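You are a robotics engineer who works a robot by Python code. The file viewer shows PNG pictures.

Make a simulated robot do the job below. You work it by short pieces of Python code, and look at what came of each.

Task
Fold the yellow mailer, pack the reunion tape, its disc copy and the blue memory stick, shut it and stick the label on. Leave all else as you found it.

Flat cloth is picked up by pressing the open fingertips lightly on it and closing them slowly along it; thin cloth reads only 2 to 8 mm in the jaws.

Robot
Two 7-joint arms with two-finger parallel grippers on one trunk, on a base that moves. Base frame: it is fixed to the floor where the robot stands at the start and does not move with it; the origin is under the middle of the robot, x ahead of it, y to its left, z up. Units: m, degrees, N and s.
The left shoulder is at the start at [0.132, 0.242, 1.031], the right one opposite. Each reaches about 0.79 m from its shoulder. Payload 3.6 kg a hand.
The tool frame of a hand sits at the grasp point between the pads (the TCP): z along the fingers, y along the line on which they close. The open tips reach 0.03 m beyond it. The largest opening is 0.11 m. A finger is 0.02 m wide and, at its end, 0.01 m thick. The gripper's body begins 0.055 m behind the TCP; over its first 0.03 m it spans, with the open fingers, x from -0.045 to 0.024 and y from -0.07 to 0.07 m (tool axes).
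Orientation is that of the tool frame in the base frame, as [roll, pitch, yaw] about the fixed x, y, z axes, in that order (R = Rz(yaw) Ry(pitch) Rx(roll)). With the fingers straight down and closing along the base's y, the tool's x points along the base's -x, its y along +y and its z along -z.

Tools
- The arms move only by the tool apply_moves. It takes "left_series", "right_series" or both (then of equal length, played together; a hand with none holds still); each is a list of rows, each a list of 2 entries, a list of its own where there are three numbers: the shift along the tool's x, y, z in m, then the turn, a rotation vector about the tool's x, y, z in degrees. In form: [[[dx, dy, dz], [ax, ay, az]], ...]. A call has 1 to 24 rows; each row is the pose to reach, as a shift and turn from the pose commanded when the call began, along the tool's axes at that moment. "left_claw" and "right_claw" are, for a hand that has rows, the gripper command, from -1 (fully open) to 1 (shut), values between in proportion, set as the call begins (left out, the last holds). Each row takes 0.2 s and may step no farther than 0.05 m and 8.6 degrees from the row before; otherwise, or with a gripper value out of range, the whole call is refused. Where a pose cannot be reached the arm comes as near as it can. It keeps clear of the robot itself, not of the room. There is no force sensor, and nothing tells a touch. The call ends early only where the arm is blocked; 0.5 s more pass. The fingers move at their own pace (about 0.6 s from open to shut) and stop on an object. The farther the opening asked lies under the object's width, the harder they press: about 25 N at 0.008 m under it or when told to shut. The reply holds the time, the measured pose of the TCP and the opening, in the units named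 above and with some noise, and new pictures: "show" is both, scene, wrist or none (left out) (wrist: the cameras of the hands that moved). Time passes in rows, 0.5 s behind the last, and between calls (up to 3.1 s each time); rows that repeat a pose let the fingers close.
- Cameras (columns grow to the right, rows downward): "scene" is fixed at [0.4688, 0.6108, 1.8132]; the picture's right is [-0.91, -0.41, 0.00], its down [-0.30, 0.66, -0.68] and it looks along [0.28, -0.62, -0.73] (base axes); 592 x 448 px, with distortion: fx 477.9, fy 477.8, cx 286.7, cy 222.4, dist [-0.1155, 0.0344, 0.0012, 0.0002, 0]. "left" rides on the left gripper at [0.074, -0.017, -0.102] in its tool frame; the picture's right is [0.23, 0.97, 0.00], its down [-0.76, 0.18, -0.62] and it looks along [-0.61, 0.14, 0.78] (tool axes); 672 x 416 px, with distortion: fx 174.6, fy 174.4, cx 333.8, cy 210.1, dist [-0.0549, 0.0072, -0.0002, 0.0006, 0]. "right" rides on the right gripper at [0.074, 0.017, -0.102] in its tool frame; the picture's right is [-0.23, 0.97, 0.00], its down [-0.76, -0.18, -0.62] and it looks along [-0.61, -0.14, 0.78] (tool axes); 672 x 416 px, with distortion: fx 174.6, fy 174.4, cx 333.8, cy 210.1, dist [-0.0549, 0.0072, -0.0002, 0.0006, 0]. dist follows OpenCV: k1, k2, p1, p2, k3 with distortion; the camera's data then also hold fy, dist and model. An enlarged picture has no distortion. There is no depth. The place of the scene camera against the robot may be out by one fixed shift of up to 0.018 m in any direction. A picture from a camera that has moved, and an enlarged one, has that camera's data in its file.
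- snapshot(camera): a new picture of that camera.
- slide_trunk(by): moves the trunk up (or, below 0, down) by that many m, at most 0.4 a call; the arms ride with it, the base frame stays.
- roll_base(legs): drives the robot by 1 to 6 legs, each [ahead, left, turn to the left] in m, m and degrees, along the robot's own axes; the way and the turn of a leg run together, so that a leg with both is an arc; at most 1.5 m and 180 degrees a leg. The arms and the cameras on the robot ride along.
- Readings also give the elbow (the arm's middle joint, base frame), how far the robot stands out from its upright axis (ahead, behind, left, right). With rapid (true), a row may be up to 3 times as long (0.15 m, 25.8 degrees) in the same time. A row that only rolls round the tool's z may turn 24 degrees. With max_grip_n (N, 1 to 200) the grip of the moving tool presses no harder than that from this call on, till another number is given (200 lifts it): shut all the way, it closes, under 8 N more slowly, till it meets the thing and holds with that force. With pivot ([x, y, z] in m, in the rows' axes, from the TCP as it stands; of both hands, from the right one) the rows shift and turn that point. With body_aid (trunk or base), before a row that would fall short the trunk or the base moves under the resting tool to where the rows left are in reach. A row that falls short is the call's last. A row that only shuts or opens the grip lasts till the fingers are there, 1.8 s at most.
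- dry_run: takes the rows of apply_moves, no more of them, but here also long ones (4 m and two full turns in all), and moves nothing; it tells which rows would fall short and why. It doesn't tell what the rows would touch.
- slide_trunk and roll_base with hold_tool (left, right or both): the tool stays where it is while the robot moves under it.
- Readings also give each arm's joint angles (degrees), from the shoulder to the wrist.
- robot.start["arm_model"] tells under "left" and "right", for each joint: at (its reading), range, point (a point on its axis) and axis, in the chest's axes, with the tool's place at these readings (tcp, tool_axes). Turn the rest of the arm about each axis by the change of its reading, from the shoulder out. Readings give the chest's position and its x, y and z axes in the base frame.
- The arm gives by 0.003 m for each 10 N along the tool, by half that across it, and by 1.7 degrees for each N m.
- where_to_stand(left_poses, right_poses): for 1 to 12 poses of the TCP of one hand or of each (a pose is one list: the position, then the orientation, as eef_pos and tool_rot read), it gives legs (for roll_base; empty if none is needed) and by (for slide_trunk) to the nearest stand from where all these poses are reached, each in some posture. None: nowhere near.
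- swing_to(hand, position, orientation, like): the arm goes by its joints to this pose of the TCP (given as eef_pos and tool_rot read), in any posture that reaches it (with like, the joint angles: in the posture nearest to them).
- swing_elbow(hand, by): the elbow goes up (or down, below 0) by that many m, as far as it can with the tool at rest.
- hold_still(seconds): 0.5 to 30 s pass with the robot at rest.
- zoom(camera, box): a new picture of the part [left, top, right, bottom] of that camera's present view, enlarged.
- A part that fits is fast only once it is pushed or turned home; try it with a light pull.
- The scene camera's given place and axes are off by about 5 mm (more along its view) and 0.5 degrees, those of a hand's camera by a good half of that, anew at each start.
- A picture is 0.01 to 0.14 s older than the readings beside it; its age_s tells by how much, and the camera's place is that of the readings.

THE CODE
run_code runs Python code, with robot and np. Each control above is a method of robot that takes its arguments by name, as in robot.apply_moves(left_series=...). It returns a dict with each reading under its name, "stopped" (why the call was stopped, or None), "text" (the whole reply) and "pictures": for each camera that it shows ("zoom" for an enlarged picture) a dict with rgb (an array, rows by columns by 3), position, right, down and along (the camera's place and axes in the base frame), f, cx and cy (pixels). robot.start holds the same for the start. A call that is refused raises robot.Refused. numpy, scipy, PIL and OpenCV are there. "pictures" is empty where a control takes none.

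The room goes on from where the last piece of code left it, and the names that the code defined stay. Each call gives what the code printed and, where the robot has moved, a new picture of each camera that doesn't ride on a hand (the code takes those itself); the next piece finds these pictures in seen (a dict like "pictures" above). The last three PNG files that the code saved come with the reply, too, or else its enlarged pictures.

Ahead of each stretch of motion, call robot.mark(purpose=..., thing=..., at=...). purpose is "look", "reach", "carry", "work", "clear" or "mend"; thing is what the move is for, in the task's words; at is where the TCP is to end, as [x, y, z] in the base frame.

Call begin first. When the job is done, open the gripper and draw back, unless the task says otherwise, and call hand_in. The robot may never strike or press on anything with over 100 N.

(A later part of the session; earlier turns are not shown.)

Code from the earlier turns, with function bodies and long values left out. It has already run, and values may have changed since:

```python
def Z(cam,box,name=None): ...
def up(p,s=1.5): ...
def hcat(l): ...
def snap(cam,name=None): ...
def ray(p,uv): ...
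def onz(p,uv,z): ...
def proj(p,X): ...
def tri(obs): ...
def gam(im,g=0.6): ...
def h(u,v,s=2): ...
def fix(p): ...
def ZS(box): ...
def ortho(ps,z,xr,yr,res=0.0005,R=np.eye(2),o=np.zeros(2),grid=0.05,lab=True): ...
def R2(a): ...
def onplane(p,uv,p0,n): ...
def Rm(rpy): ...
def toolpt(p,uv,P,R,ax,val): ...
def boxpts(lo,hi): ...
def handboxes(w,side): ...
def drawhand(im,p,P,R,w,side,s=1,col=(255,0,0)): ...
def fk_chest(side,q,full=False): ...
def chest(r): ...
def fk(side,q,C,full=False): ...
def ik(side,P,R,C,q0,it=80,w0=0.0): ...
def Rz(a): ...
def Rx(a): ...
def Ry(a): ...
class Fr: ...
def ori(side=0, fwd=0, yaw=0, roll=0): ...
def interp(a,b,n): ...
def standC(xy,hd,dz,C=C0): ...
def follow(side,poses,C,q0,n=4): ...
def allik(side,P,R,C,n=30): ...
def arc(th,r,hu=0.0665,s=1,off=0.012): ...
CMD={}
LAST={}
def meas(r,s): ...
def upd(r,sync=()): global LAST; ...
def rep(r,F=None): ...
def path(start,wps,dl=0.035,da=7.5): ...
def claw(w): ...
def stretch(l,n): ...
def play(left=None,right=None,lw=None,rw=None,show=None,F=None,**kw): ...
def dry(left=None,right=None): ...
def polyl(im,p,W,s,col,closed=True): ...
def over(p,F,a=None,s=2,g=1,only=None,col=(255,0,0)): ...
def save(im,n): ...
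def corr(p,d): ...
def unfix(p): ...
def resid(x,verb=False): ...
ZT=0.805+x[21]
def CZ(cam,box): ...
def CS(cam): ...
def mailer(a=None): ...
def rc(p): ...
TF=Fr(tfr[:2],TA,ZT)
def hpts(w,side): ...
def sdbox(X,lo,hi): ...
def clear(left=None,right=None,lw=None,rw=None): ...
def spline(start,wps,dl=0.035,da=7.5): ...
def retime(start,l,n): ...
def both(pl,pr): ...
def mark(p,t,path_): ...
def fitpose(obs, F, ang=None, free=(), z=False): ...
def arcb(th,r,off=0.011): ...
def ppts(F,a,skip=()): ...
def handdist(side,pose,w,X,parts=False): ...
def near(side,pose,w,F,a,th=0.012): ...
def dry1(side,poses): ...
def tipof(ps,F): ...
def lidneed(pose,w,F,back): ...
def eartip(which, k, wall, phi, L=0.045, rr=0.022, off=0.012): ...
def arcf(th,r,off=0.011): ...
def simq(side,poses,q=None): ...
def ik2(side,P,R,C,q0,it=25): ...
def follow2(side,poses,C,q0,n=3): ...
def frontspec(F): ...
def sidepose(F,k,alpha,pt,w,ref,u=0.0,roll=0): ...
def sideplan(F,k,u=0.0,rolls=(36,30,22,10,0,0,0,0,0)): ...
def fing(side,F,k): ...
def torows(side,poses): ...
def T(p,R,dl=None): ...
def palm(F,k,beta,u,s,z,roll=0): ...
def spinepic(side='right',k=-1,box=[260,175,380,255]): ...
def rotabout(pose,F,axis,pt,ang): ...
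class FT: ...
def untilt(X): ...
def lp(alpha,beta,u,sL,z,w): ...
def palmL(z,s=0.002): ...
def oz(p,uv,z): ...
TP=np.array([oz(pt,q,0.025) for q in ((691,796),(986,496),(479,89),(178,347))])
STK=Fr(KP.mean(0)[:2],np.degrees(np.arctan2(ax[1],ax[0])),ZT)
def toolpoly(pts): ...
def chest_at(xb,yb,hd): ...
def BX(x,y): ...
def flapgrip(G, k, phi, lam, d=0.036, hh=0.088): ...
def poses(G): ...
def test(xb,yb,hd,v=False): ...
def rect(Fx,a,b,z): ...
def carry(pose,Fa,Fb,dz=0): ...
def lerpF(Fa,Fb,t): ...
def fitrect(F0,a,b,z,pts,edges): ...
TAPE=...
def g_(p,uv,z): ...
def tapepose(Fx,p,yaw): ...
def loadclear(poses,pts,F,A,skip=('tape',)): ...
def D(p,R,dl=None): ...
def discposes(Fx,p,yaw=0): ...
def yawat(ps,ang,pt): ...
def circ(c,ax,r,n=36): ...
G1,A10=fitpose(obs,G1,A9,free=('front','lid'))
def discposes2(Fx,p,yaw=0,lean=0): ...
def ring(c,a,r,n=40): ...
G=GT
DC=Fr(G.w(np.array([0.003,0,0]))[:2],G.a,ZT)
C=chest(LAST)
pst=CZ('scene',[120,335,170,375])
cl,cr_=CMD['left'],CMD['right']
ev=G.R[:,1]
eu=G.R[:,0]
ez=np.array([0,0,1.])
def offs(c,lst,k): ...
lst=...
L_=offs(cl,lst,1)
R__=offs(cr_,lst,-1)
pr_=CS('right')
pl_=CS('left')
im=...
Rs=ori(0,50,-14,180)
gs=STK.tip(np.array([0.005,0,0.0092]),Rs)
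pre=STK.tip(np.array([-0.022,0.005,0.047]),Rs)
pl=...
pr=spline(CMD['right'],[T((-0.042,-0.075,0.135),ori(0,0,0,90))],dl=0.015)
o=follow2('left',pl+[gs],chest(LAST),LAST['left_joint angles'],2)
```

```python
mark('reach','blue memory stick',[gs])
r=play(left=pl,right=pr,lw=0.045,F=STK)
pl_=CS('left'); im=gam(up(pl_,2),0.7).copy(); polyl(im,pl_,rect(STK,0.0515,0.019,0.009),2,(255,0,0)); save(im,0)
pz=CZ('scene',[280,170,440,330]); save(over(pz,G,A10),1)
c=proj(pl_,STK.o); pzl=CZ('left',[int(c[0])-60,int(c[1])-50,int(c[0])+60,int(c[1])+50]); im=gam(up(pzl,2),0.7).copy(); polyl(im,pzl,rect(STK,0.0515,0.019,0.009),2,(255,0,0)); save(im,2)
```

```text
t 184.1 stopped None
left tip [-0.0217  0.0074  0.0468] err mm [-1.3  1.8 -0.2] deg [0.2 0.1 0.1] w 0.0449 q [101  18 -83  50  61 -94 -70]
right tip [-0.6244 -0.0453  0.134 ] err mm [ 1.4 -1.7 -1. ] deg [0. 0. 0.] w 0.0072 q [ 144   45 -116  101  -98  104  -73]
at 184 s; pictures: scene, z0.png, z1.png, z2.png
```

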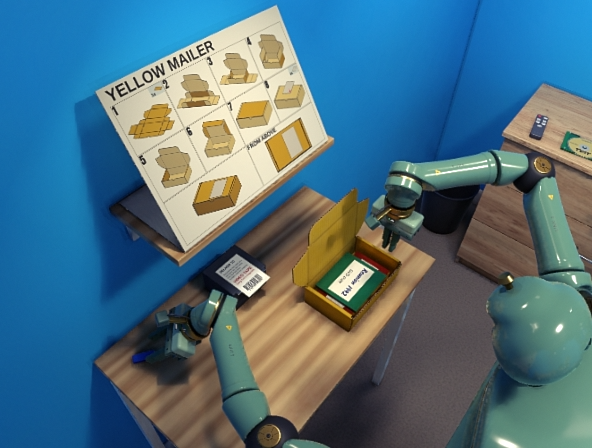

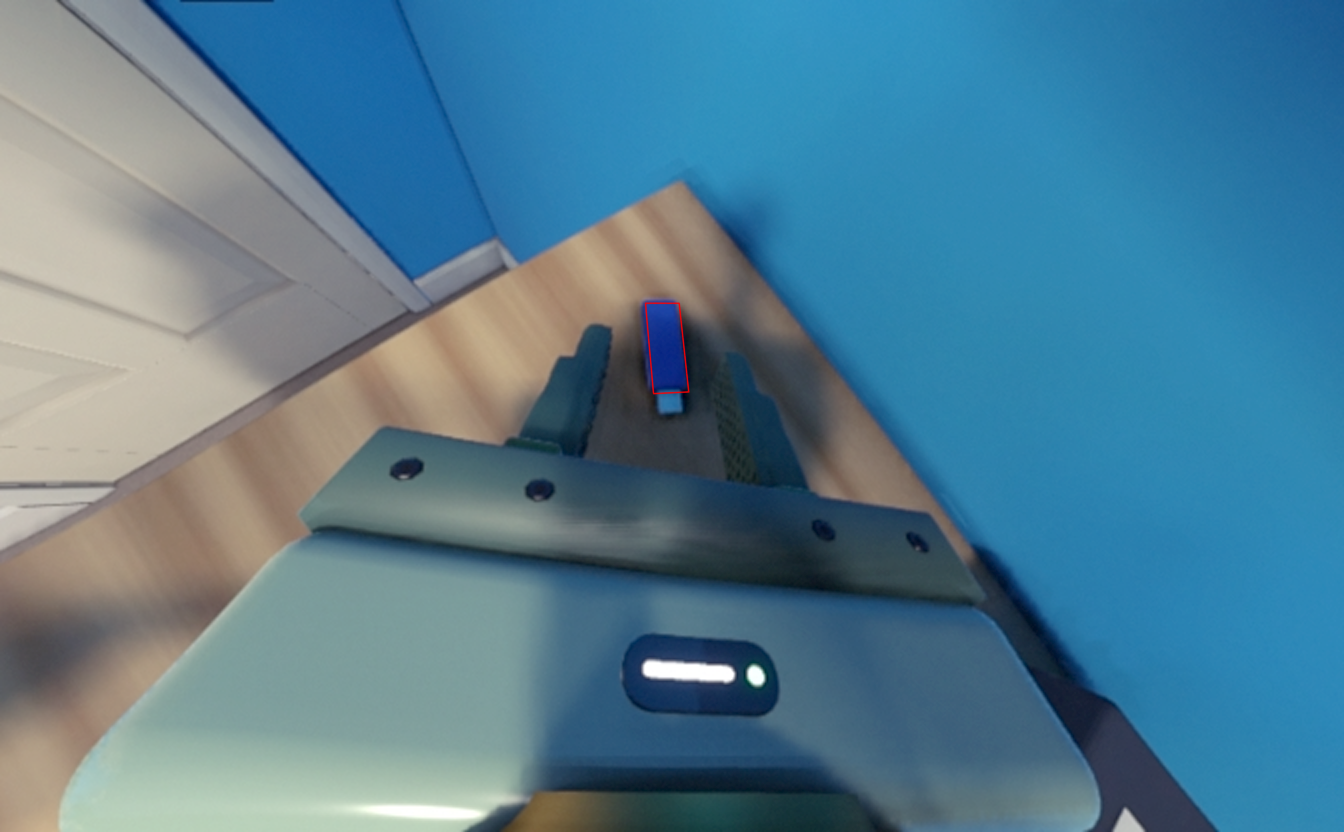

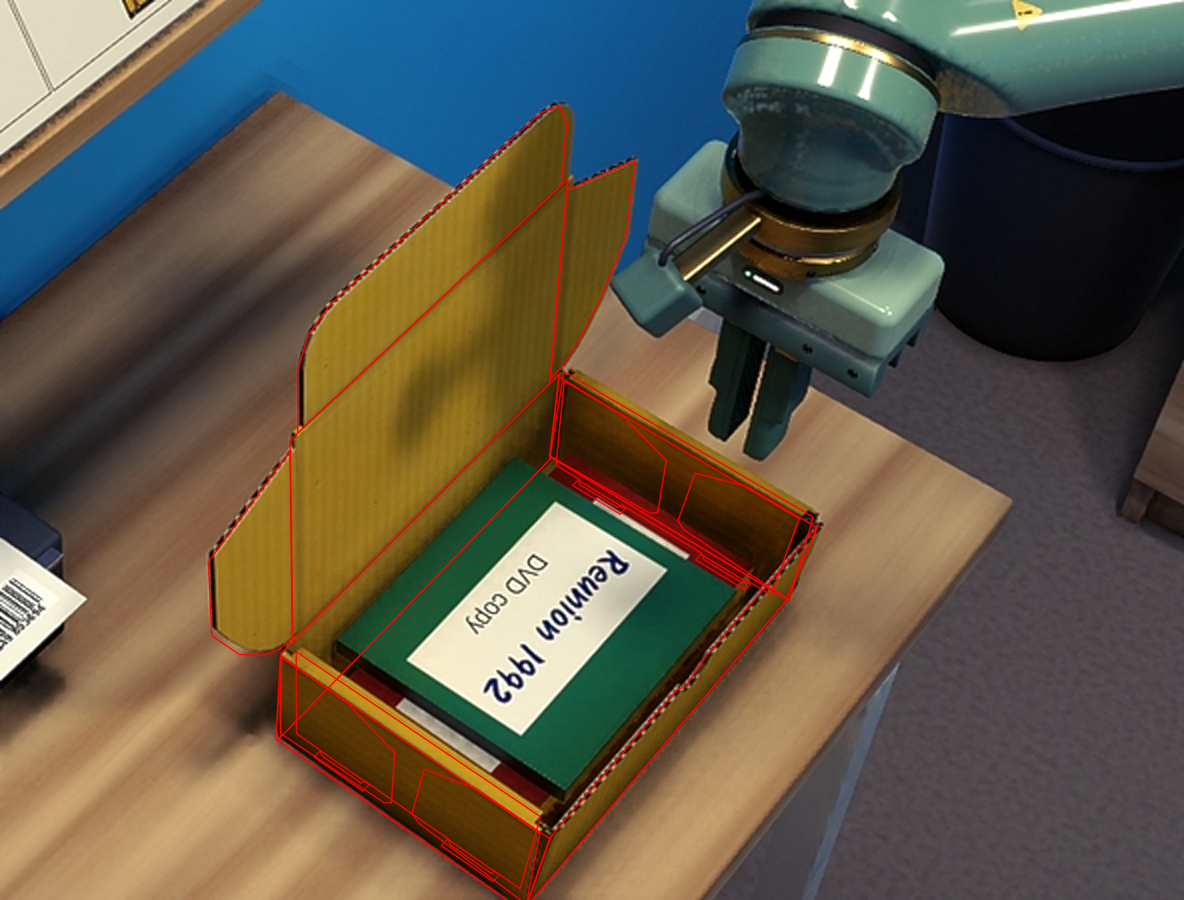

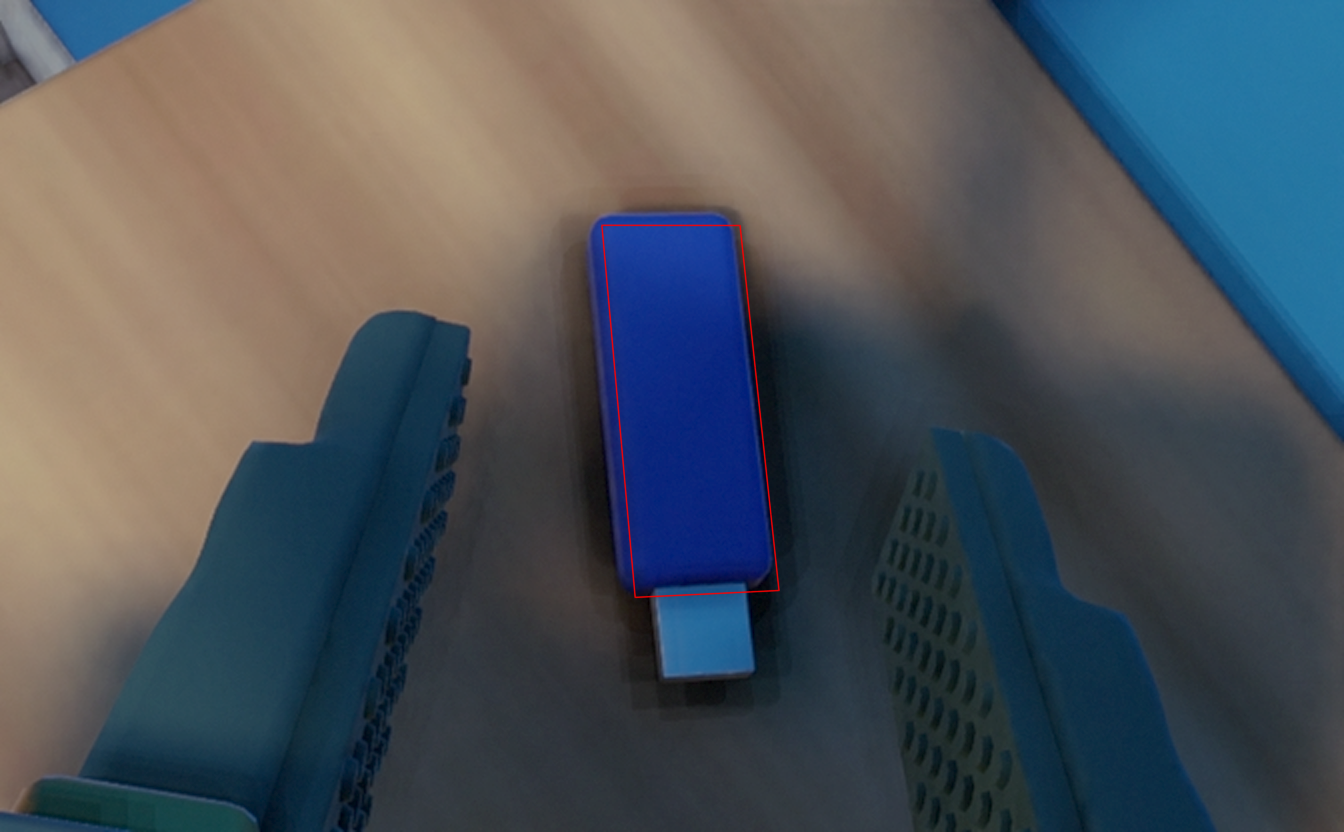

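```python
gs=STK.tip(np.array([0.0065,0.0,0.0088]),Rs)
p1=path(CMD['left'],[STK.tip(np.array([-0.002,0.001,0.02]),Rs),(gs[0],gs[1],0.009)],dl=0.02)
r=play(left=p1,F=STK)
```

```text
t 185.2 stopped None
left tip [0.0067 0.0019 0.0094] err mm [-1.1  1.4  0.6] deg [0.1 0.  0.1] w 0.0449 q [ 99  13 -84  35  56 -80 -79]
right tip [-0.6244 -0.0452  0.134 ] err mm [ 1.4 -1.7 -1. ] deg [0.  0.1 0. ] w 0.0072 q [ 144   45 -116  101  -98  104  -73]
at 185 s; pictures: scene
```

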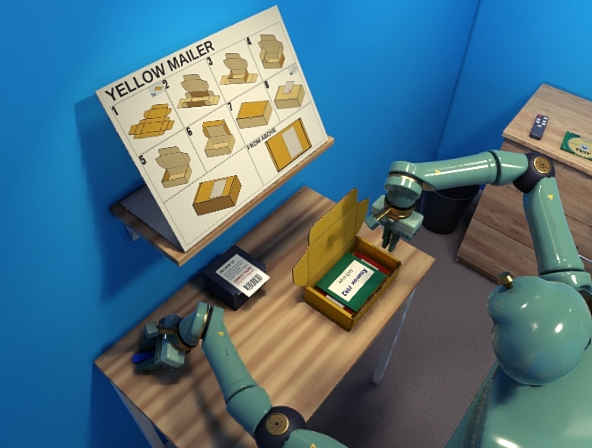

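```python
r=play(left=[CMD['left']],lw=0.0,F=STK,max_grip_n=12)
pl_=CS('left'); pzl=CZ('left',[273,115,393,215]); im=gam(up(pzl,2),0.7).copy(); polyl(im,pzl,rect(STK,0.0515,0.019,0.009),2,(255,0,0)); save(im,0)
```

```text
t 187.3 stopped None
left tip [0.0065 0.0018 0.0098] err mm [-1.3  1.3  0.9] deg [ 0.  -0.3  0. ] w 0.0192 q [ 99  13 -84  35  56 -80 -78]
right tip [-0.6246 -0.0452  0.1339] err mm [ 1.2 -1.9 -1.1] deg [0.1 0.1 0. ] w 0.0072 q [ 144   45 -116  101  -98  104  -73]
at 187 s; pictures: scene, z0.png
```

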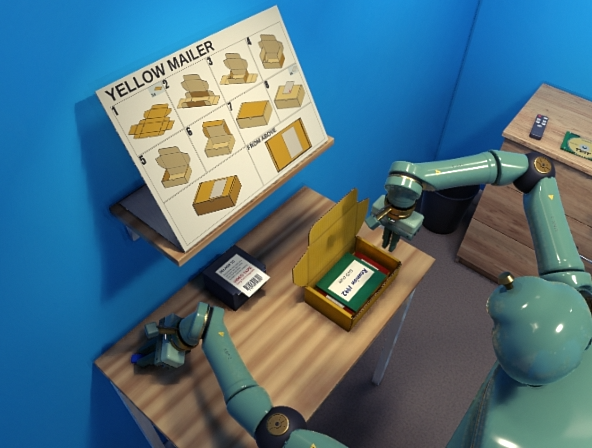

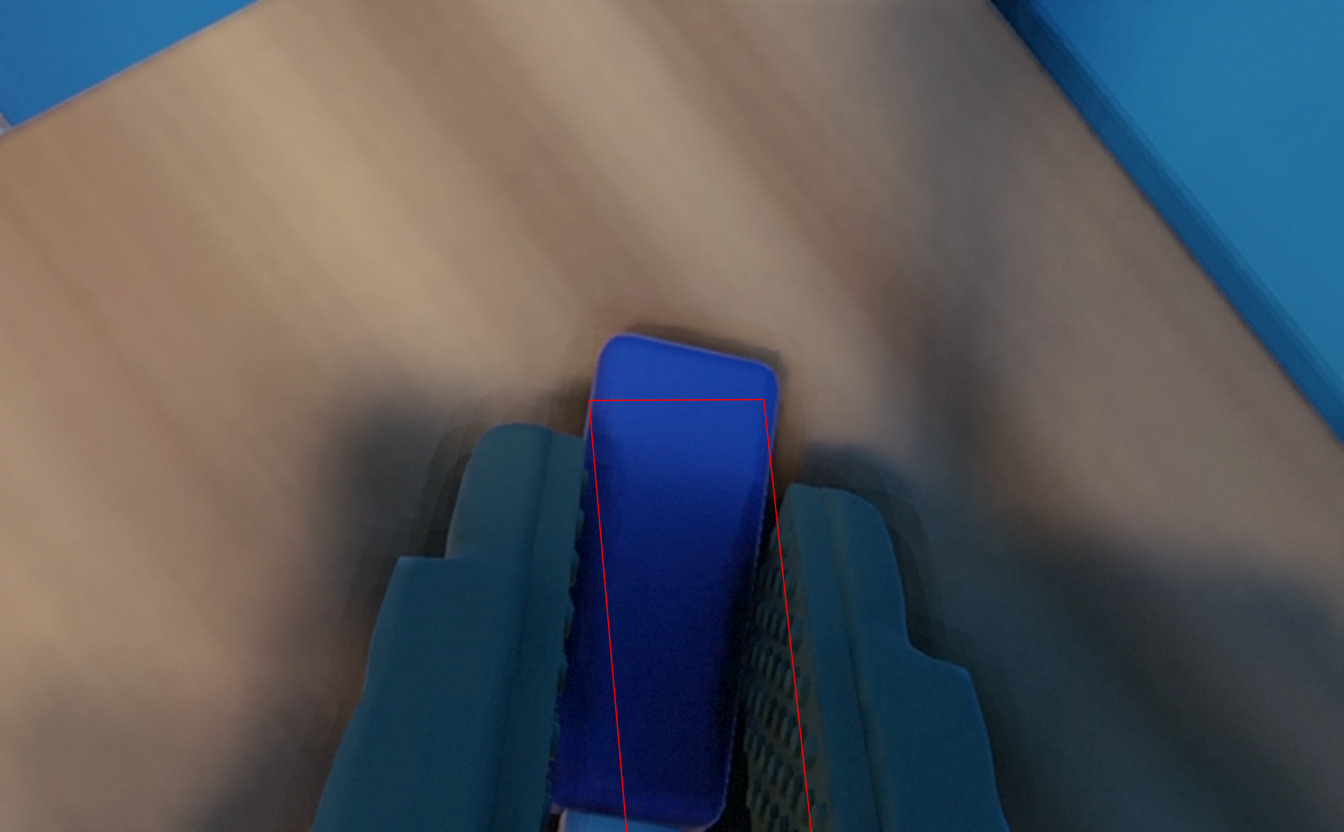

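```python
M_=mailer(A10); print(M_['dL'].round(4)); print(M_['tuck'].round(4)); print(M_['s1L'].round(4) if 's1L' in M_ else list(M_)); print(M_['iL'].round(4))
HNG=np.array([0.069,0,0.0653])
def flapgrip(G,k,phi,lam,d=0.036,hh=0.09):
    Rl=Ry(-lam); f=np.radians(phi); p=np.array([-d*np.sin(f),k*(0.0996+d*np.cos(f)),hh])
    Rb=Rl@Rz(-k*(90-phi))@ori(0,0,0,0)
    if k<0: Rb=Rb@Rz(180)
    return G.tip(HNG+Rl@p,Rb)
def lidang(lam,phi,th=0,back=88.7): 
    a=dict(A10); a.update(back=back,lid=lam+90-back,dR=phi,dL=phi,tuck=th); return a
for k,s in ((1,'left'),(-1,'right')):
    for phi,lam in ((0,-1),(30,0),(60,2),(95,8),(95,30),(95,52)):
        p=flapgrip(G,k,phi,lam); print(s,phi,lam,tipof(p,G).round(3),(G.R.T@p[1][:,0]).round(2),[x for x in near(s,p,0.0035,G,lidang(lam,phi),0.015) if 'f-d' not in x])
```

```text
[[0.07   0.0996 0.0684]
 [0.07   0.1088 0.0694]
 [0.0703 0.12   0.0765]
 [0.0711 0.1362 0.0938]
 [0.0726 0.1535 0.1242]
 [0.0751 0.1535 0.172 ]
 [0.0767 0.0996 0.1912]]
[[ 0.077  -0.0946  0.1978]
 [ 0.079  -0.0946  0.2339]
 [ 0.0798 -0.0874  0.2491]
 [ 0.0801 -0.0732  0.2552]
 [ 0.0801  0.0732  0.2552]
 [ 0.0798  0.0874  0.2491]
 [ 0.079   0.0946  0.2339]
 [ 0.077   0.0946  0.1978]]
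['floor', 'front', 'back', 'lid', 'tuck', 'dR', 'efR', 'ebR', 'oR', 'iR', 'slR0', 'slR1', 'dL', 'efL', 'ebL', 'oL', 'iL', 'slL0', 'slL1']
[[-0.0656  0.1038  0.0672]
 [-0.0625  0.1038  0.0061]
 [-0.0488  0.1038  0.0061]
 [-0.0478  0.1038  0.0026]
 [-0.0254  0.1038  0.0026]
 [-0.0234  0.1038  0.0061]
 [ 0.0224  0.1038  0.0061]
 [ 0.0244  0.1038  0.0026]
 [ 0.0468  0.1038  0.0026]
 [ 0.0478  0.1038  0.0061]
 [ 0.0615  0.1038  0.0061]
 [ 0.0646  0.1038  0.0672]]
left 0 -1 [0.071 0.136 0.155] [-0.  1.  0.] ['body-tuck 13']
left 30 0 [0.051 0.131 0.155] [-0.5   0.87  0.  ] ['body-tuck 12']
left 60 2 [0.035 0.118 0.154] [-0.87  0.5  -0.03] ['body-tuck 10']
left 95 8 [0.021 0.096 0.149] [-0.99 -0.09 -0.14] ['body-tuck 5']
left 95 30 [-0.007  0.096  0.125] [-0.86 -0.09 -0.5 ] ['body-tuck 5']
left 95 52 [-0.024  0.096  0.092] [-0.61 -0.09 -0.79] ['body-tuck 5']
right 0 -1 [ 0.071 -0.136  0.155] [ 0.  1. -0.] []
right 30 0 [ 0.051 -0.131  0.155] [0.5  0.87 0.  ] []
right 60 2 [ 0.035 -0.118  0.154] [0.87 0.5  0.03] []
right 95 8 [ 0.021 -0.096  0.149] [ 0.99 -0.09  0.14] ['body-tuck 5']
right 95 30 [-0.007 -0.096  0.125] [ 0.86 -0.09  0.5 ] ['body-tuck 5']
right 95 52 [-0.024 -0.096  0.092] [ 0.61 -0.09  0.79] ['body-tuck 5']
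at 187 s; pictures: none, as the robot has not moved
```

```python
pr_=CS('right'); c=proj(pr_,G.w(np.array([0,-0.09,0.03])))
pzr=CZ('right',[int(c[0])-80,int(c[1])-50,int(c[0])+80,int(c[1])+50])
im=over(pzr,G,A10,g=0.55,only=('iR','front','back'))
polyl(im,pzr,rect(G,0.103,0.187,0.0286),2,(0,255,255)); save(im,0); save(gam(up(pzr,2),0.5),1)
print(TAPE if not hasattr(TAPE,'o') else (G.b(TAPE.o),TAPE.a), TP if 'TP' in globals() and not hasattr(TP,'o') and np.size(TP)<20 else '')
```

```text
(array([0.1518, 0.3041, 0.    ]), np.float64(-11.365468503589629)) [[0.7989 0.2618 0.8238]
 [0.7725 0.1611 0.8238]
 [0.9561 0.112  0.8238]
 [0.9833 0.213  0.8238]]
at 187 s; pictures: z0.png, z1.png
```

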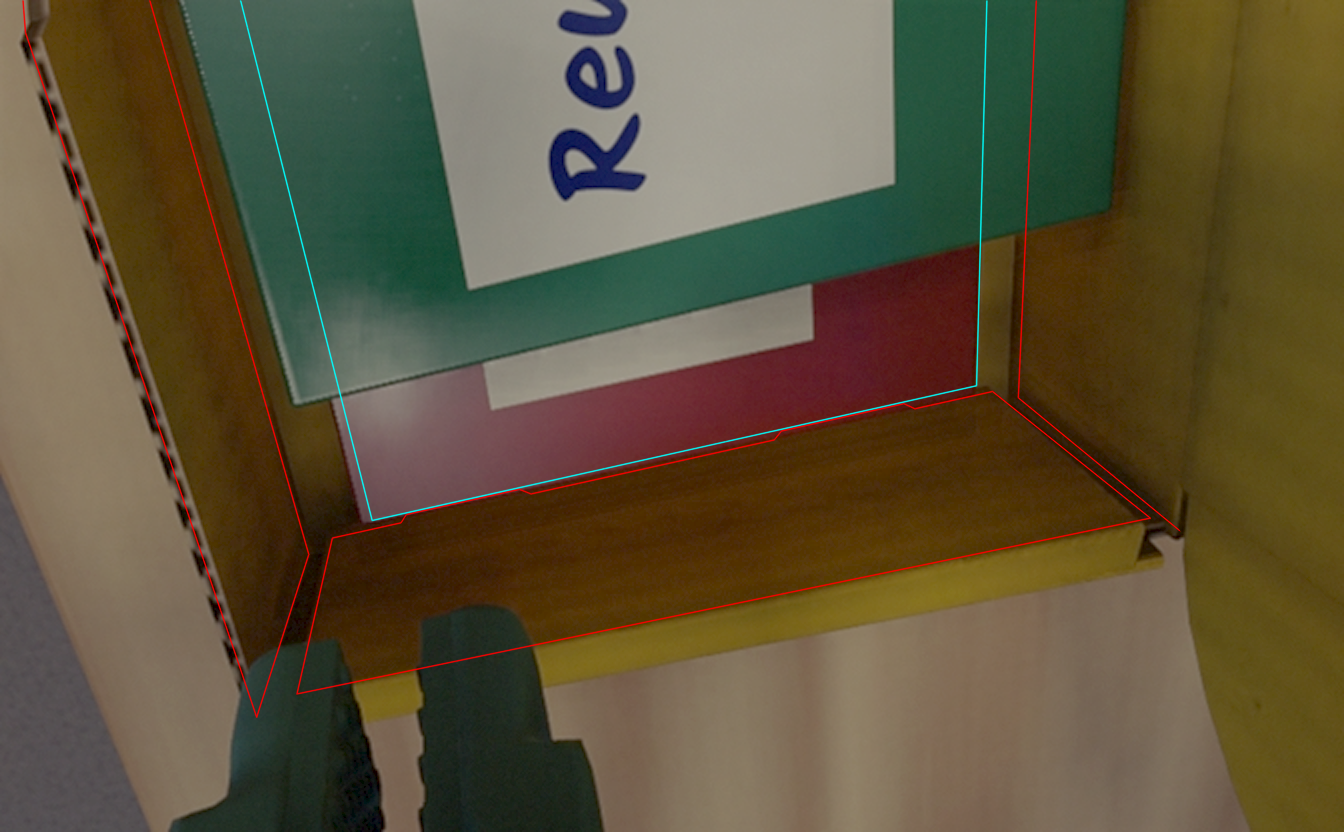

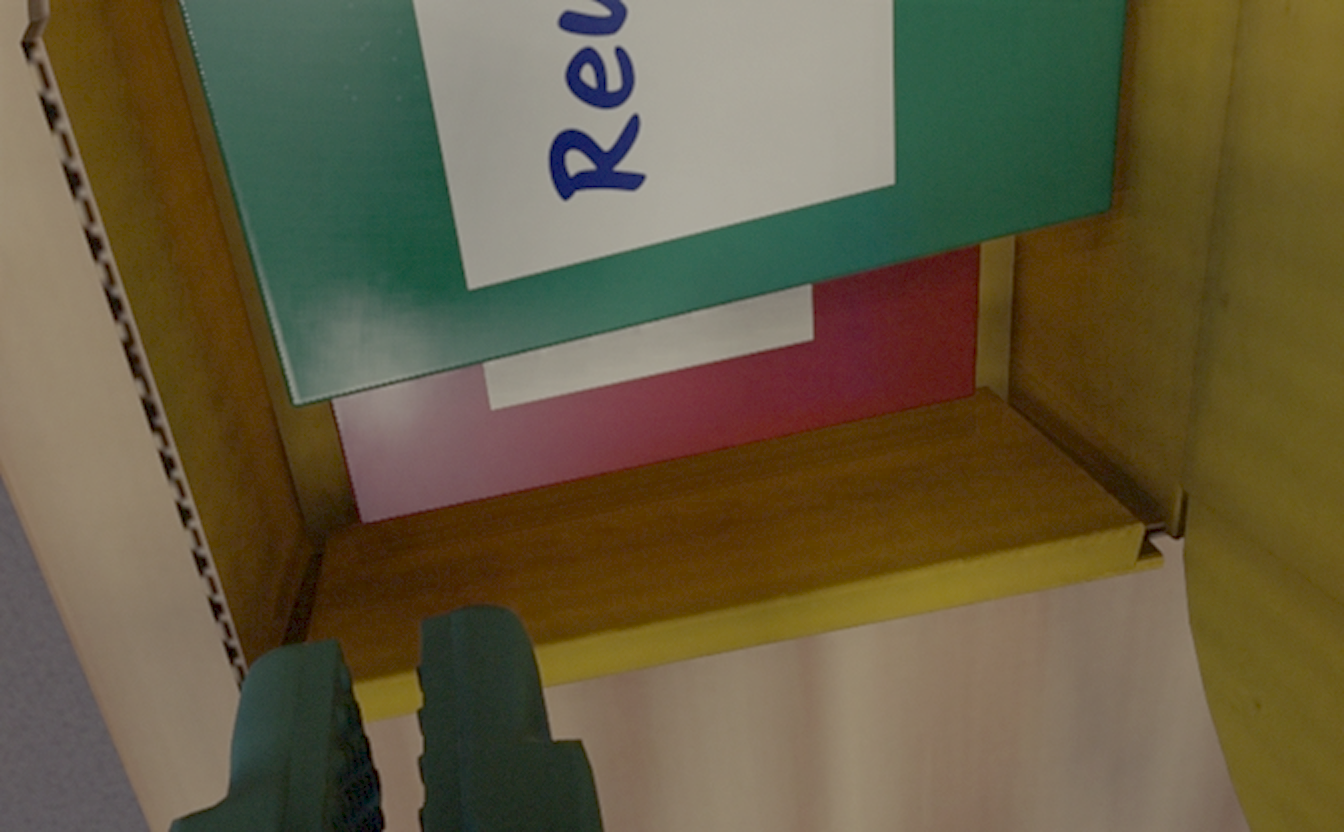

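```python
def LP(lam,hh,d=0,v=0): return HNG+Ry(-lam)@np.array([-d,v,hh])
def tipcorners(R,w=0.0): return np.array([[x,y,0] for x in(-.009,.009) for y in (-(w/2+.008),w/2+.008)])@R.T
def lidpress(G,lam,hh,v,R,gap=0.0):
    n=Ry(-lam)@np.array([1,0,0.]); c=tipcorners(R); k=c[np.argmin(c@n)]
    return G.tip(LP(lam,hh,-0.0018-gap,v)-k*[1,0,1],R)
def tuckpush(G,lam,th,sB,v,R,gap=0.0):
    a=np.radians(lam+th); t=np.array([-np.sin(a),0,np.cos(a)]); n=np.array([np.cos(a),0,np.sin(a)])
    Cc=LP(lam,0.1327,0,v); c=tipcorners(R); B=c[np.argmax(c[:,0]-1e-3*c[:,2])].copy(); B[1]=0
    p=Cc+sB*t+0.0018*n-B
    # push out along n until no point of the tip face lies inside the tuck
    g=np.array([[x,y,0] for x in np.linspace(-.009,.009,19) for y in(-.008,.008)])@R.T+p-Cc
    ok=(g@t)<=0.0574; p=p+n*(0.0018-(g[ok]@n).min()+gap)
    return G.tip(p,R)
RLt=ori(-10,16,0,0); RRl=ori(12,0,0,180)
def lidplan(G):
    Ls=[G.tip(np.array([0.015,0.02,0.049]),ori(0,50,0,180)),G.tip(np.array([-0.03,0.1,0.2]),ori(0,20,0,130)),flapgrip(G,1,0,0,0.04,0.145)]+[flapgrip(G,1,p,l,0.04) for p,l in((0,-1),(45,1),(95,8),(95,30),(95,52))]+[flapgrip(G,1,95,52,0.04,0.2),tuckpush(G,52,0,0.04,0.055,RLt,0.02)]+[tuckpush(G,52,t,0.04,0.055,RLt) for t in (50,107)]+[tuckpush(G,69,100,0.028,0.055,RLt)]
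    Rs_=[flapgrip(G,-1,0,0,0.04,0.145)]+[flapgrip(G,-1,p,l,0.04) for p,l in((0,-1),(45,1),(95,8),(95,30),(95,52))]+[flapgrip(G,-1,95,52,0.04,0.2),lidpress(G,52,0.1,-0.065,RRl,0.05)]+[lidpress(G,l,0.07,-0.065,RRl) for l in (52,70,91)]
    return Ls,Rs_
Ls,Rs_=lidplan(G)
for xb,yb in ((-0.458,0.25),(-0.48,0.25),(-0.44,0.25)):
    Cb=chest_at(xb,yb,-15); print('base',xb,yb)
    for s,W_ in (('left',Ls),('right',Rs_)):
        o=follow2(s,W_,Cb,LAST[s+'_joint angles'],8)
        for q,e in o: print('  ',s,q.round(),round(e,4))
```

```text
base -0.458 0.25
   left [  98.   15.  -87.  113.   73. -122.  -46.] 0.0
   left [ 133.   27.  -87.  104.  134. -116.  -14.] 0.0
   left [ 131.   13.  -92.   52.  155. -133.   -0.] 0.0
   left [ 122.   15.  -87.   58.  146. -130.    1.] 0.0
   left [ 126.   20.  -92.   72.  146. -122.   50.] 0.0
   left [ 128.   21.  -94.   85.  138. -112.  105.] 0.0
   left [ 126.   29.  -94.  115.  109. -103.  124.] 0.0
   left [ 117.   28. -100.  133.   81. -116.  150.] 0.0
   left [ 145.   22. -102.  143.  105. -112.  164.] 0.0081
   left [ 133.   26.  -86.  105.  134. -104.  112.] 0.0
   left [128.  29. -88. 117. 125. -98. 119.] 0.0
   left [122.  28. -89. 114. 119. -97. 115.] 0.0
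   left [120.  29. -90. 117. 114. -95. 118.] 0.0
   right [ 137.   16. -108.   54. -104.  123.  -97.] 0.0
   right [ 131.   18. -106.   60. -106.  117.  -90.] 0.0
   right [ 132.   24. -102.   74. -108.  115.  -34.] 0.0
   right [ 131.   25.  -98.   88. -111.  109.   31.] 0.0
   right [ 132.   33. -101.  117. -130.   95.   61.] 0.0
   right [ 136.   29. -119.  136. -164.   96.   92.] 0.0001
   right [ 152.   26. -108.  143. -139.  101.   93.] 0.0226
   right [131.  22. -98.  73. -96. 106.  18.] 0.0
   right [ 123.   25.  -96.   81. -101.  100.   24.] 0.0
   right [ 121.   27.  -95.   85. -102.   98.   28.] 0.0
   right [ 119.   29.  -95.   93. -104.   95.   34.] 0.0
base -0.48 0.25
   left [  97.   15.  -86.  109.   69. -118.  -52.] 0.0
   left [ 131.   26.  -86.   99.  132. -117.  -17.] 0.0
   left [ 128.    7.  -89.   38.  152. -137.   -5.] 0.0
   left [ 120.   10.  -82.   46.  143. -134.   -3.] 0.0
   left [ 124.   17.  -90.   64.  145. -125.   47.] 0.0
   left [ 126.   19.  -92.   78.  137. -114.  102.] 0.0
   left [ 124.   28.  -92.  110.  107. -104.  120.] 0.0
   left [ 114.   29.  -97.  129.   78. -114.  143.] 0.0
   left [ 138.   25.  -99.  142.  102. -117.  161.] 0.0
   left [ 130.   25.  -85.  100.  133. -105.  109.] 0.0
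   left [ 126.   28.  -87.  112.  124. -100.  115.] 0.0
   left [120.  27. -88. 109. 118. -98. 112.] 0.0
   left [118.  28. -89. 113. 114. -96. 114.] 0.0
   right [ 136.   10. -111.   42. -105.  125. -105.] 0.0
   right [ 130.   14. -107.   49. -106.  118.  -97.] 0.0
   right [ 131.   20. -103.   66. -108.  115.  -39.] 0.0
   right [ 131.   23.  -99.   81. -111.  108.   27.] 0.0
   right [ 132.   32. -102.  112. -129.   94.   59.] 0.0
   right [ 134.   30. -118.  132. -163.   93.   89.] 0.0
   right [ 148.   29. -109.  143. -146.  102.   90.] 0.0101
   right [130.  18. -99.  65. -97. 107.  13.] 0.0
   right [ 123.   22.  -96.   73. -100.  101.   19.] 0.0
   right [ 121.   24.  -96.   78. -102.   99.   23.] 0.0
   right [ 119.   27.  -96.   86. -103.   95.   30.] 0.0
base -0.44 0.25
   left [  99.   15.  -89.  116.   76. -126.  -41.] 0.0
   left [ 135.   28.  -87.  108.  135. -115.  -12.] 0.0
   left [ 132.   16.  -94.   60.  156. -131.    2.] 0.0
   left [ 124.   19.  -89.   65.  147. -128.    4.] 0.0
   left [ 128.   22.  -94.   78.  147. -120.   52.] 0.0
   left [ 130.   23.  -95.   90.  138. -110.  108.] 0.0
   left [ 128.   29.  -95.  118.  110. -103.  128.] 0.0
   left [ 120.   27. -102.  136.   83. -118.  155.] 0.0
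   left [ 152.   18. -104.  143.  108. -106.  165.] 0.0168
   left [ 134.   27.  -86.  109.  134. -102.  114.] 0.0
   left [129.  29. -89. 120. 125. -97. 121.] 0.0
   left [124.  29. -90. 118. 119. -96. 118.] 0.0
   left [121.  29. -91. 121. 114. -94. 121.] 0.0
   right [ 138.   19. -107.   62. -104.  122.  -92.] 0.0
   right [ 132.   22. -105.   67. -105.  116.  -85.] 0.0
   right [ 132.   26. -101.   80. -108.  114.  -30.] 0.0
   right [ 131.   27.  -97.   93. -112.  109.   34.] 0.0
   right [ 133.   34. -101.  121. -130.   97.   64.] 0.0
   right [ 138.   28. -120.  139. -164.   98.   95.] 0.0009
   right [ 155.   23. -107.  143. -134.  101.   95.] 0.032
   right [131.  24. -97.  79. -96. 105.  22.] 0.0
   right [ 124.   27.  -95.   86. -101.   99.   28.] 0.0
   right [ 121.   28.  -95.   90. -102.   97.   32.] 0.0
   right [ 119.   31.  -95.   98. -104.   94.   37.] 0.0
at 187 s; pictures: none, as the robot has not moved
```

```python
c0=CMD['left']
pl=spline(c0,[(c0[0]+[0,0,0.022]-0.008*STK.R[:,0],c0[1],0.014),TF.tip(np.array([0.30,0.665,0.085]),ori(0,50,33,180)),TF.tip(np.array([0.14,0.53,0.115]),ori(0,50,3,180))],dl=0.036)
clear(pl,None,0.02)
for p in pl[-3:]: print(tipof(p,G).round(3),near('left',p,0.02,G,A10,0.04))
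endp=pl[-1]
sh=TF.R@np.array([-0.017,-0.15,0])
for t in (0.5,1): print(near('left',(endp[0]+sh*t,endp[1]),0.02,G,A10,0.04),near('right',(CMD['right'][0]+sh*t,CMD['right'][1]),0.008,G,A10,0.04))
place=G.tip(np.array([0.02,0.015,0.0493]),ori(0,50,0,180))
mark('carry','blue memory stick',[place])
r=play(left=pl,F=G)
pzl=CZ('left',[273,115,393,215]); save(gam(up(pzl,2),0.7),0)
```

```text
n 11 {'Ltable': (0.0127, 0)}
[0.071 0.347 0.111] []
[0.045 0.322 0.114] []
[0.018 0.295 0.115] []
[] []
[] []
t 190.0 stopped None
left tip [0.0177 0.2974 0.115 ] err mm [ 0.3  2.5 -0.1] deg [-0.2 -0.2 -0.1] w 0.0192 q [ 104   38  -80  128   82 -120  -54]
right tip [-0.0403 -0.0761  0.134 ] err mm [ 1.4 -1.6 -1. ] deg [0.  0.1 0. ] w 0.0072 q [ 144   45 -116  101  -98  104  -73]
at 190 s; pictures: scene, z0.png
```

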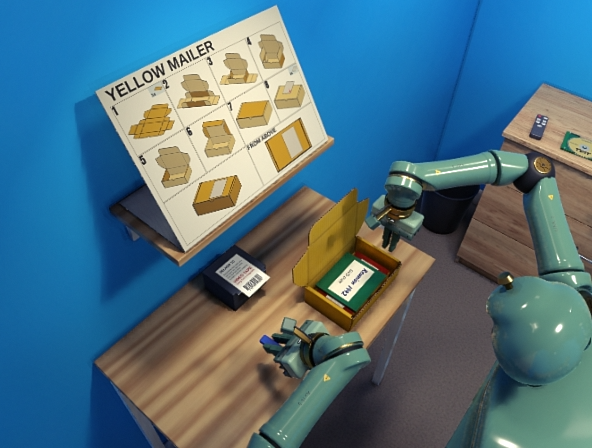

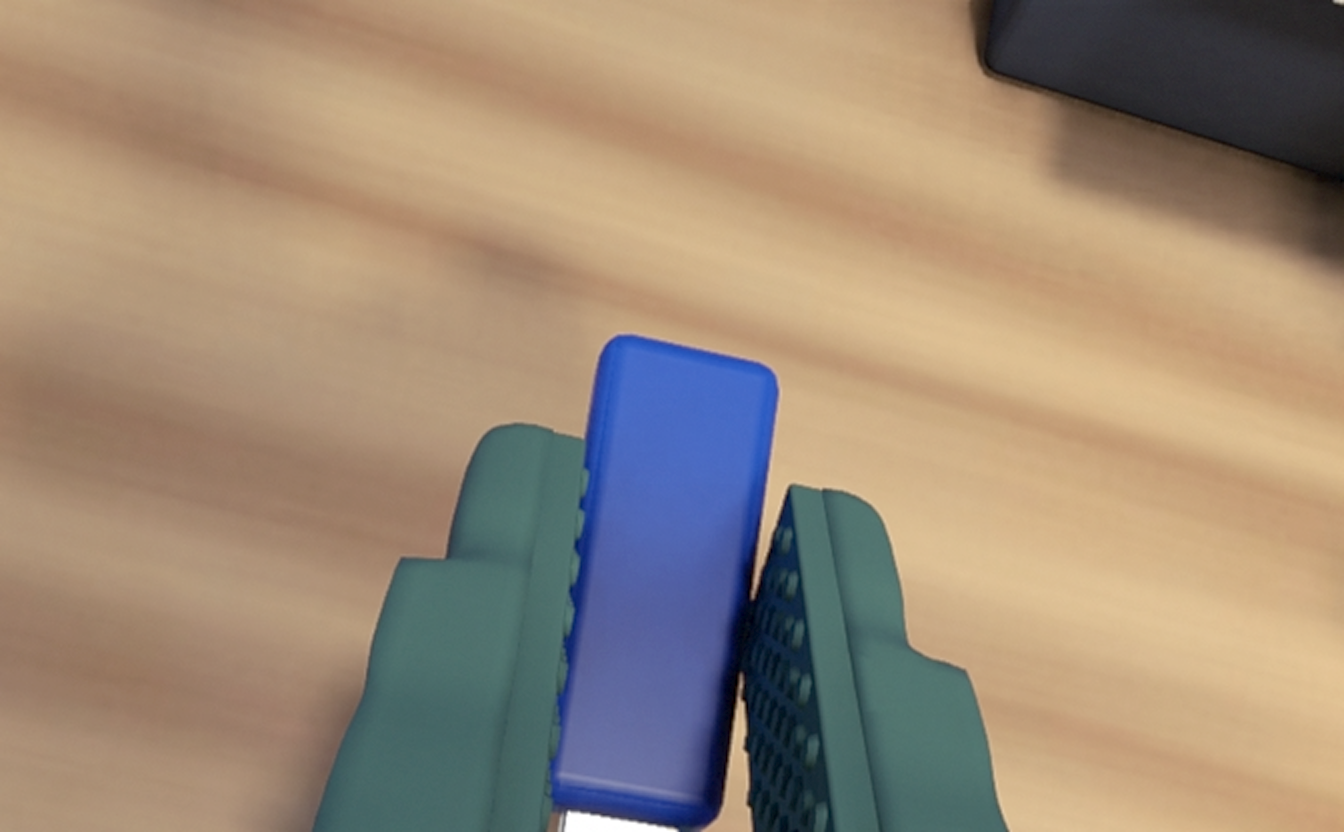

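```python
old={s:meas(LAST,s) for s in ('left','right')}; b0=LAST['robot x, y, heading']
r=robot.roll_base(legs=[[-0.017,-0.15,0]]); upd(r); b1=r['robot x, y, heading']; print(r['stopped'],b0,b1,TF.b(np.array([b1[0],b1[1],ZT])))
for s in old:
    m=meas(r,s); Q=Rz(b1[2]-b0[2]); CMD[s]=(m[0]+Q@(CMD[s][0]-old[s][0]),Q@CMD[s][1])
rep(r,G)
pl_=CS('left'); pr_=CS('right'); save(over(pl_,G,A10,g=0.7),0); save(over(pr_,G,A10,g=0.7),1)
```

```text
None [0.0952, 0.2002, -15.1] [0.0368, 0.0651, -15.2] [-0.4796  0.254   0.    ]
t 191.5 stopped None
left tip [0.0004 0.1494 0.1156] err mm [ 0.3  2.5 -0.1] deg [-0.3 -0.  -0.1] w 0.0192 q [ 104   38  -80  128   82 -120  -54]
right tip [-0.0578 -0.2241  0.1354] err mm [ 1.4 -1.6 -1. ] deg [0.  0.1 0.1] w 0.0072 q [ 144   45 -116  101  -98  104  -73]
at 191 s; pictures: scene, z0.png, z1.png
```

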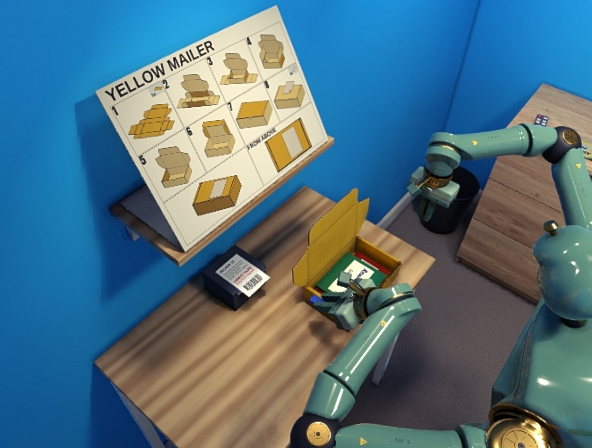

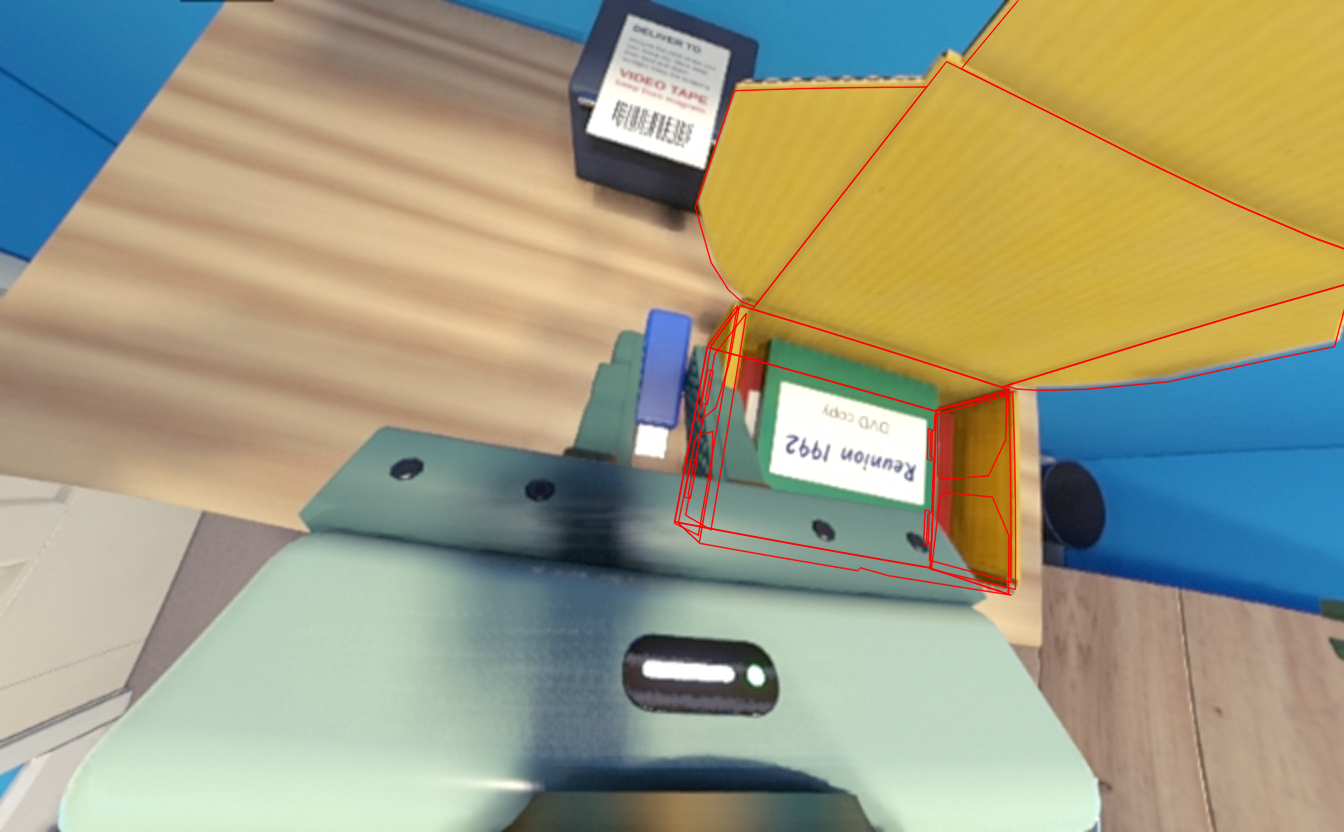

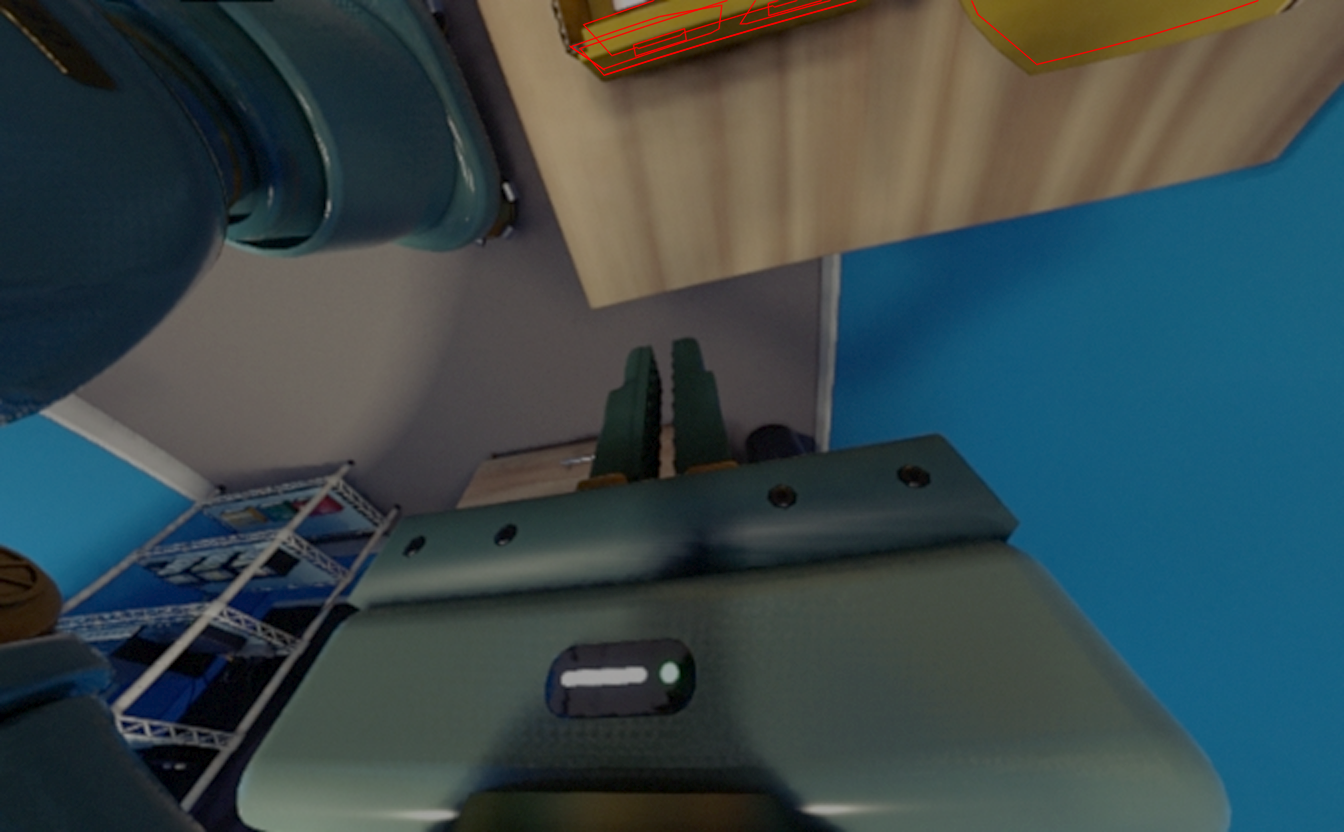

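```python
Rp=ori(0,50,0,180)
place=G.tip(np.array([0.02,0.02,0.0495]),Rp)
pl=spline(CMD['left'],[T((0.009,0.075,0.108),Rp),T((0.018,0.026,0.075),Rp),T((0.02,0.02,0.056),Rp,0.016),(place[0],place[1],0.007)],dl=0.03)
preR=flapgrip(G,-1,0,-1.5,0.04,0.14)
pr=spline(CMD['right'],[T((0.0,-0.185,0.195),ori(0,1,0,90)),preR],dl=0.03)
pl,pr=both(pl,pr)
clear(pl,pr,0.02,0.03)
for a,b in zip(pl,pr): print(tipof(a,G).round(3),near('left',a,0.03,G,A10,0.02),tipof(b,G).round(3),near('right',b,0.03,G,A10,0.025))
dry(pl,pr)
```

```text
n 7 {'Ltable': (0.0418, 6), 'Rshelf': (0.0272, 6)}
[0.004 0.117 0.114] [] [-0.044 -0.213  0.158] []
[0.007 0.089 0.111] [] [-0.028 -0.203  0.177] []
[0.011 0.063 0.104] [] [-0.01  -0.192  0.189] []
[0.016 0.036 0.087] [] [ 0.008 -0.18   0.197] []
[0.019 0.024 0.07 ] [] [ 0.028 -0.167  0.201] []
[0.02  0.02  0.056] [] [ 0.05  -0.154  0.204] []
[0.02  0.02  0.049] [] [ 0.073 -0.14   0.205] []
every row is in reach
at 191 s; pictures: scene
```

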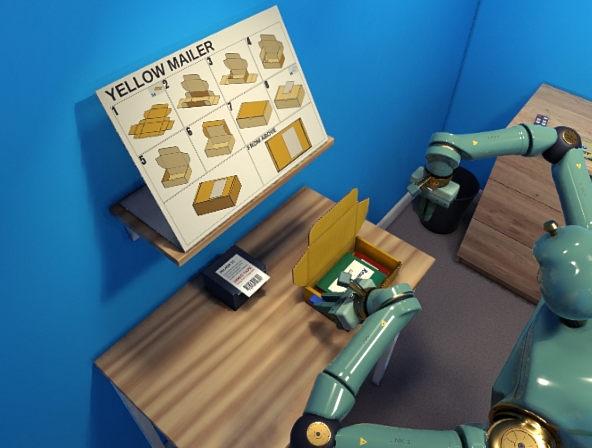

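```python
r=play(left=pl,right=pr,rw=0.03,F=G)
pl_=CS('left'); pr_=CS('right'); pz=CZ('scene',[280,170,440,330])
save(over(pl_,G,A10,g=0.7,only=('front','back','lid')),0); save(over(pr_,G,A10,g=0.7,only=('dR','lid','tuck','front','oR')),1); save(up(pz,2),2)
```

```text
t 193.3 stopped None
left tip [0.0188 0.0202 0.0498] err mm [-1.2  0.6  0.3] deg [-0.1 -0.1  0. ] w 0.0192 q [  99   15  -88  109   70 -117  -50]
right tip [ 0.0734 -0.1413  0.2016] err mm [ 0.3 -2.  -3.7] deg [0.2 0.  0.1] w 0.0303 q [ 137    8 -120   40  -94  122 -106]
at 193 s; pictures: scene, z0.png, z1.png, z2.png
```

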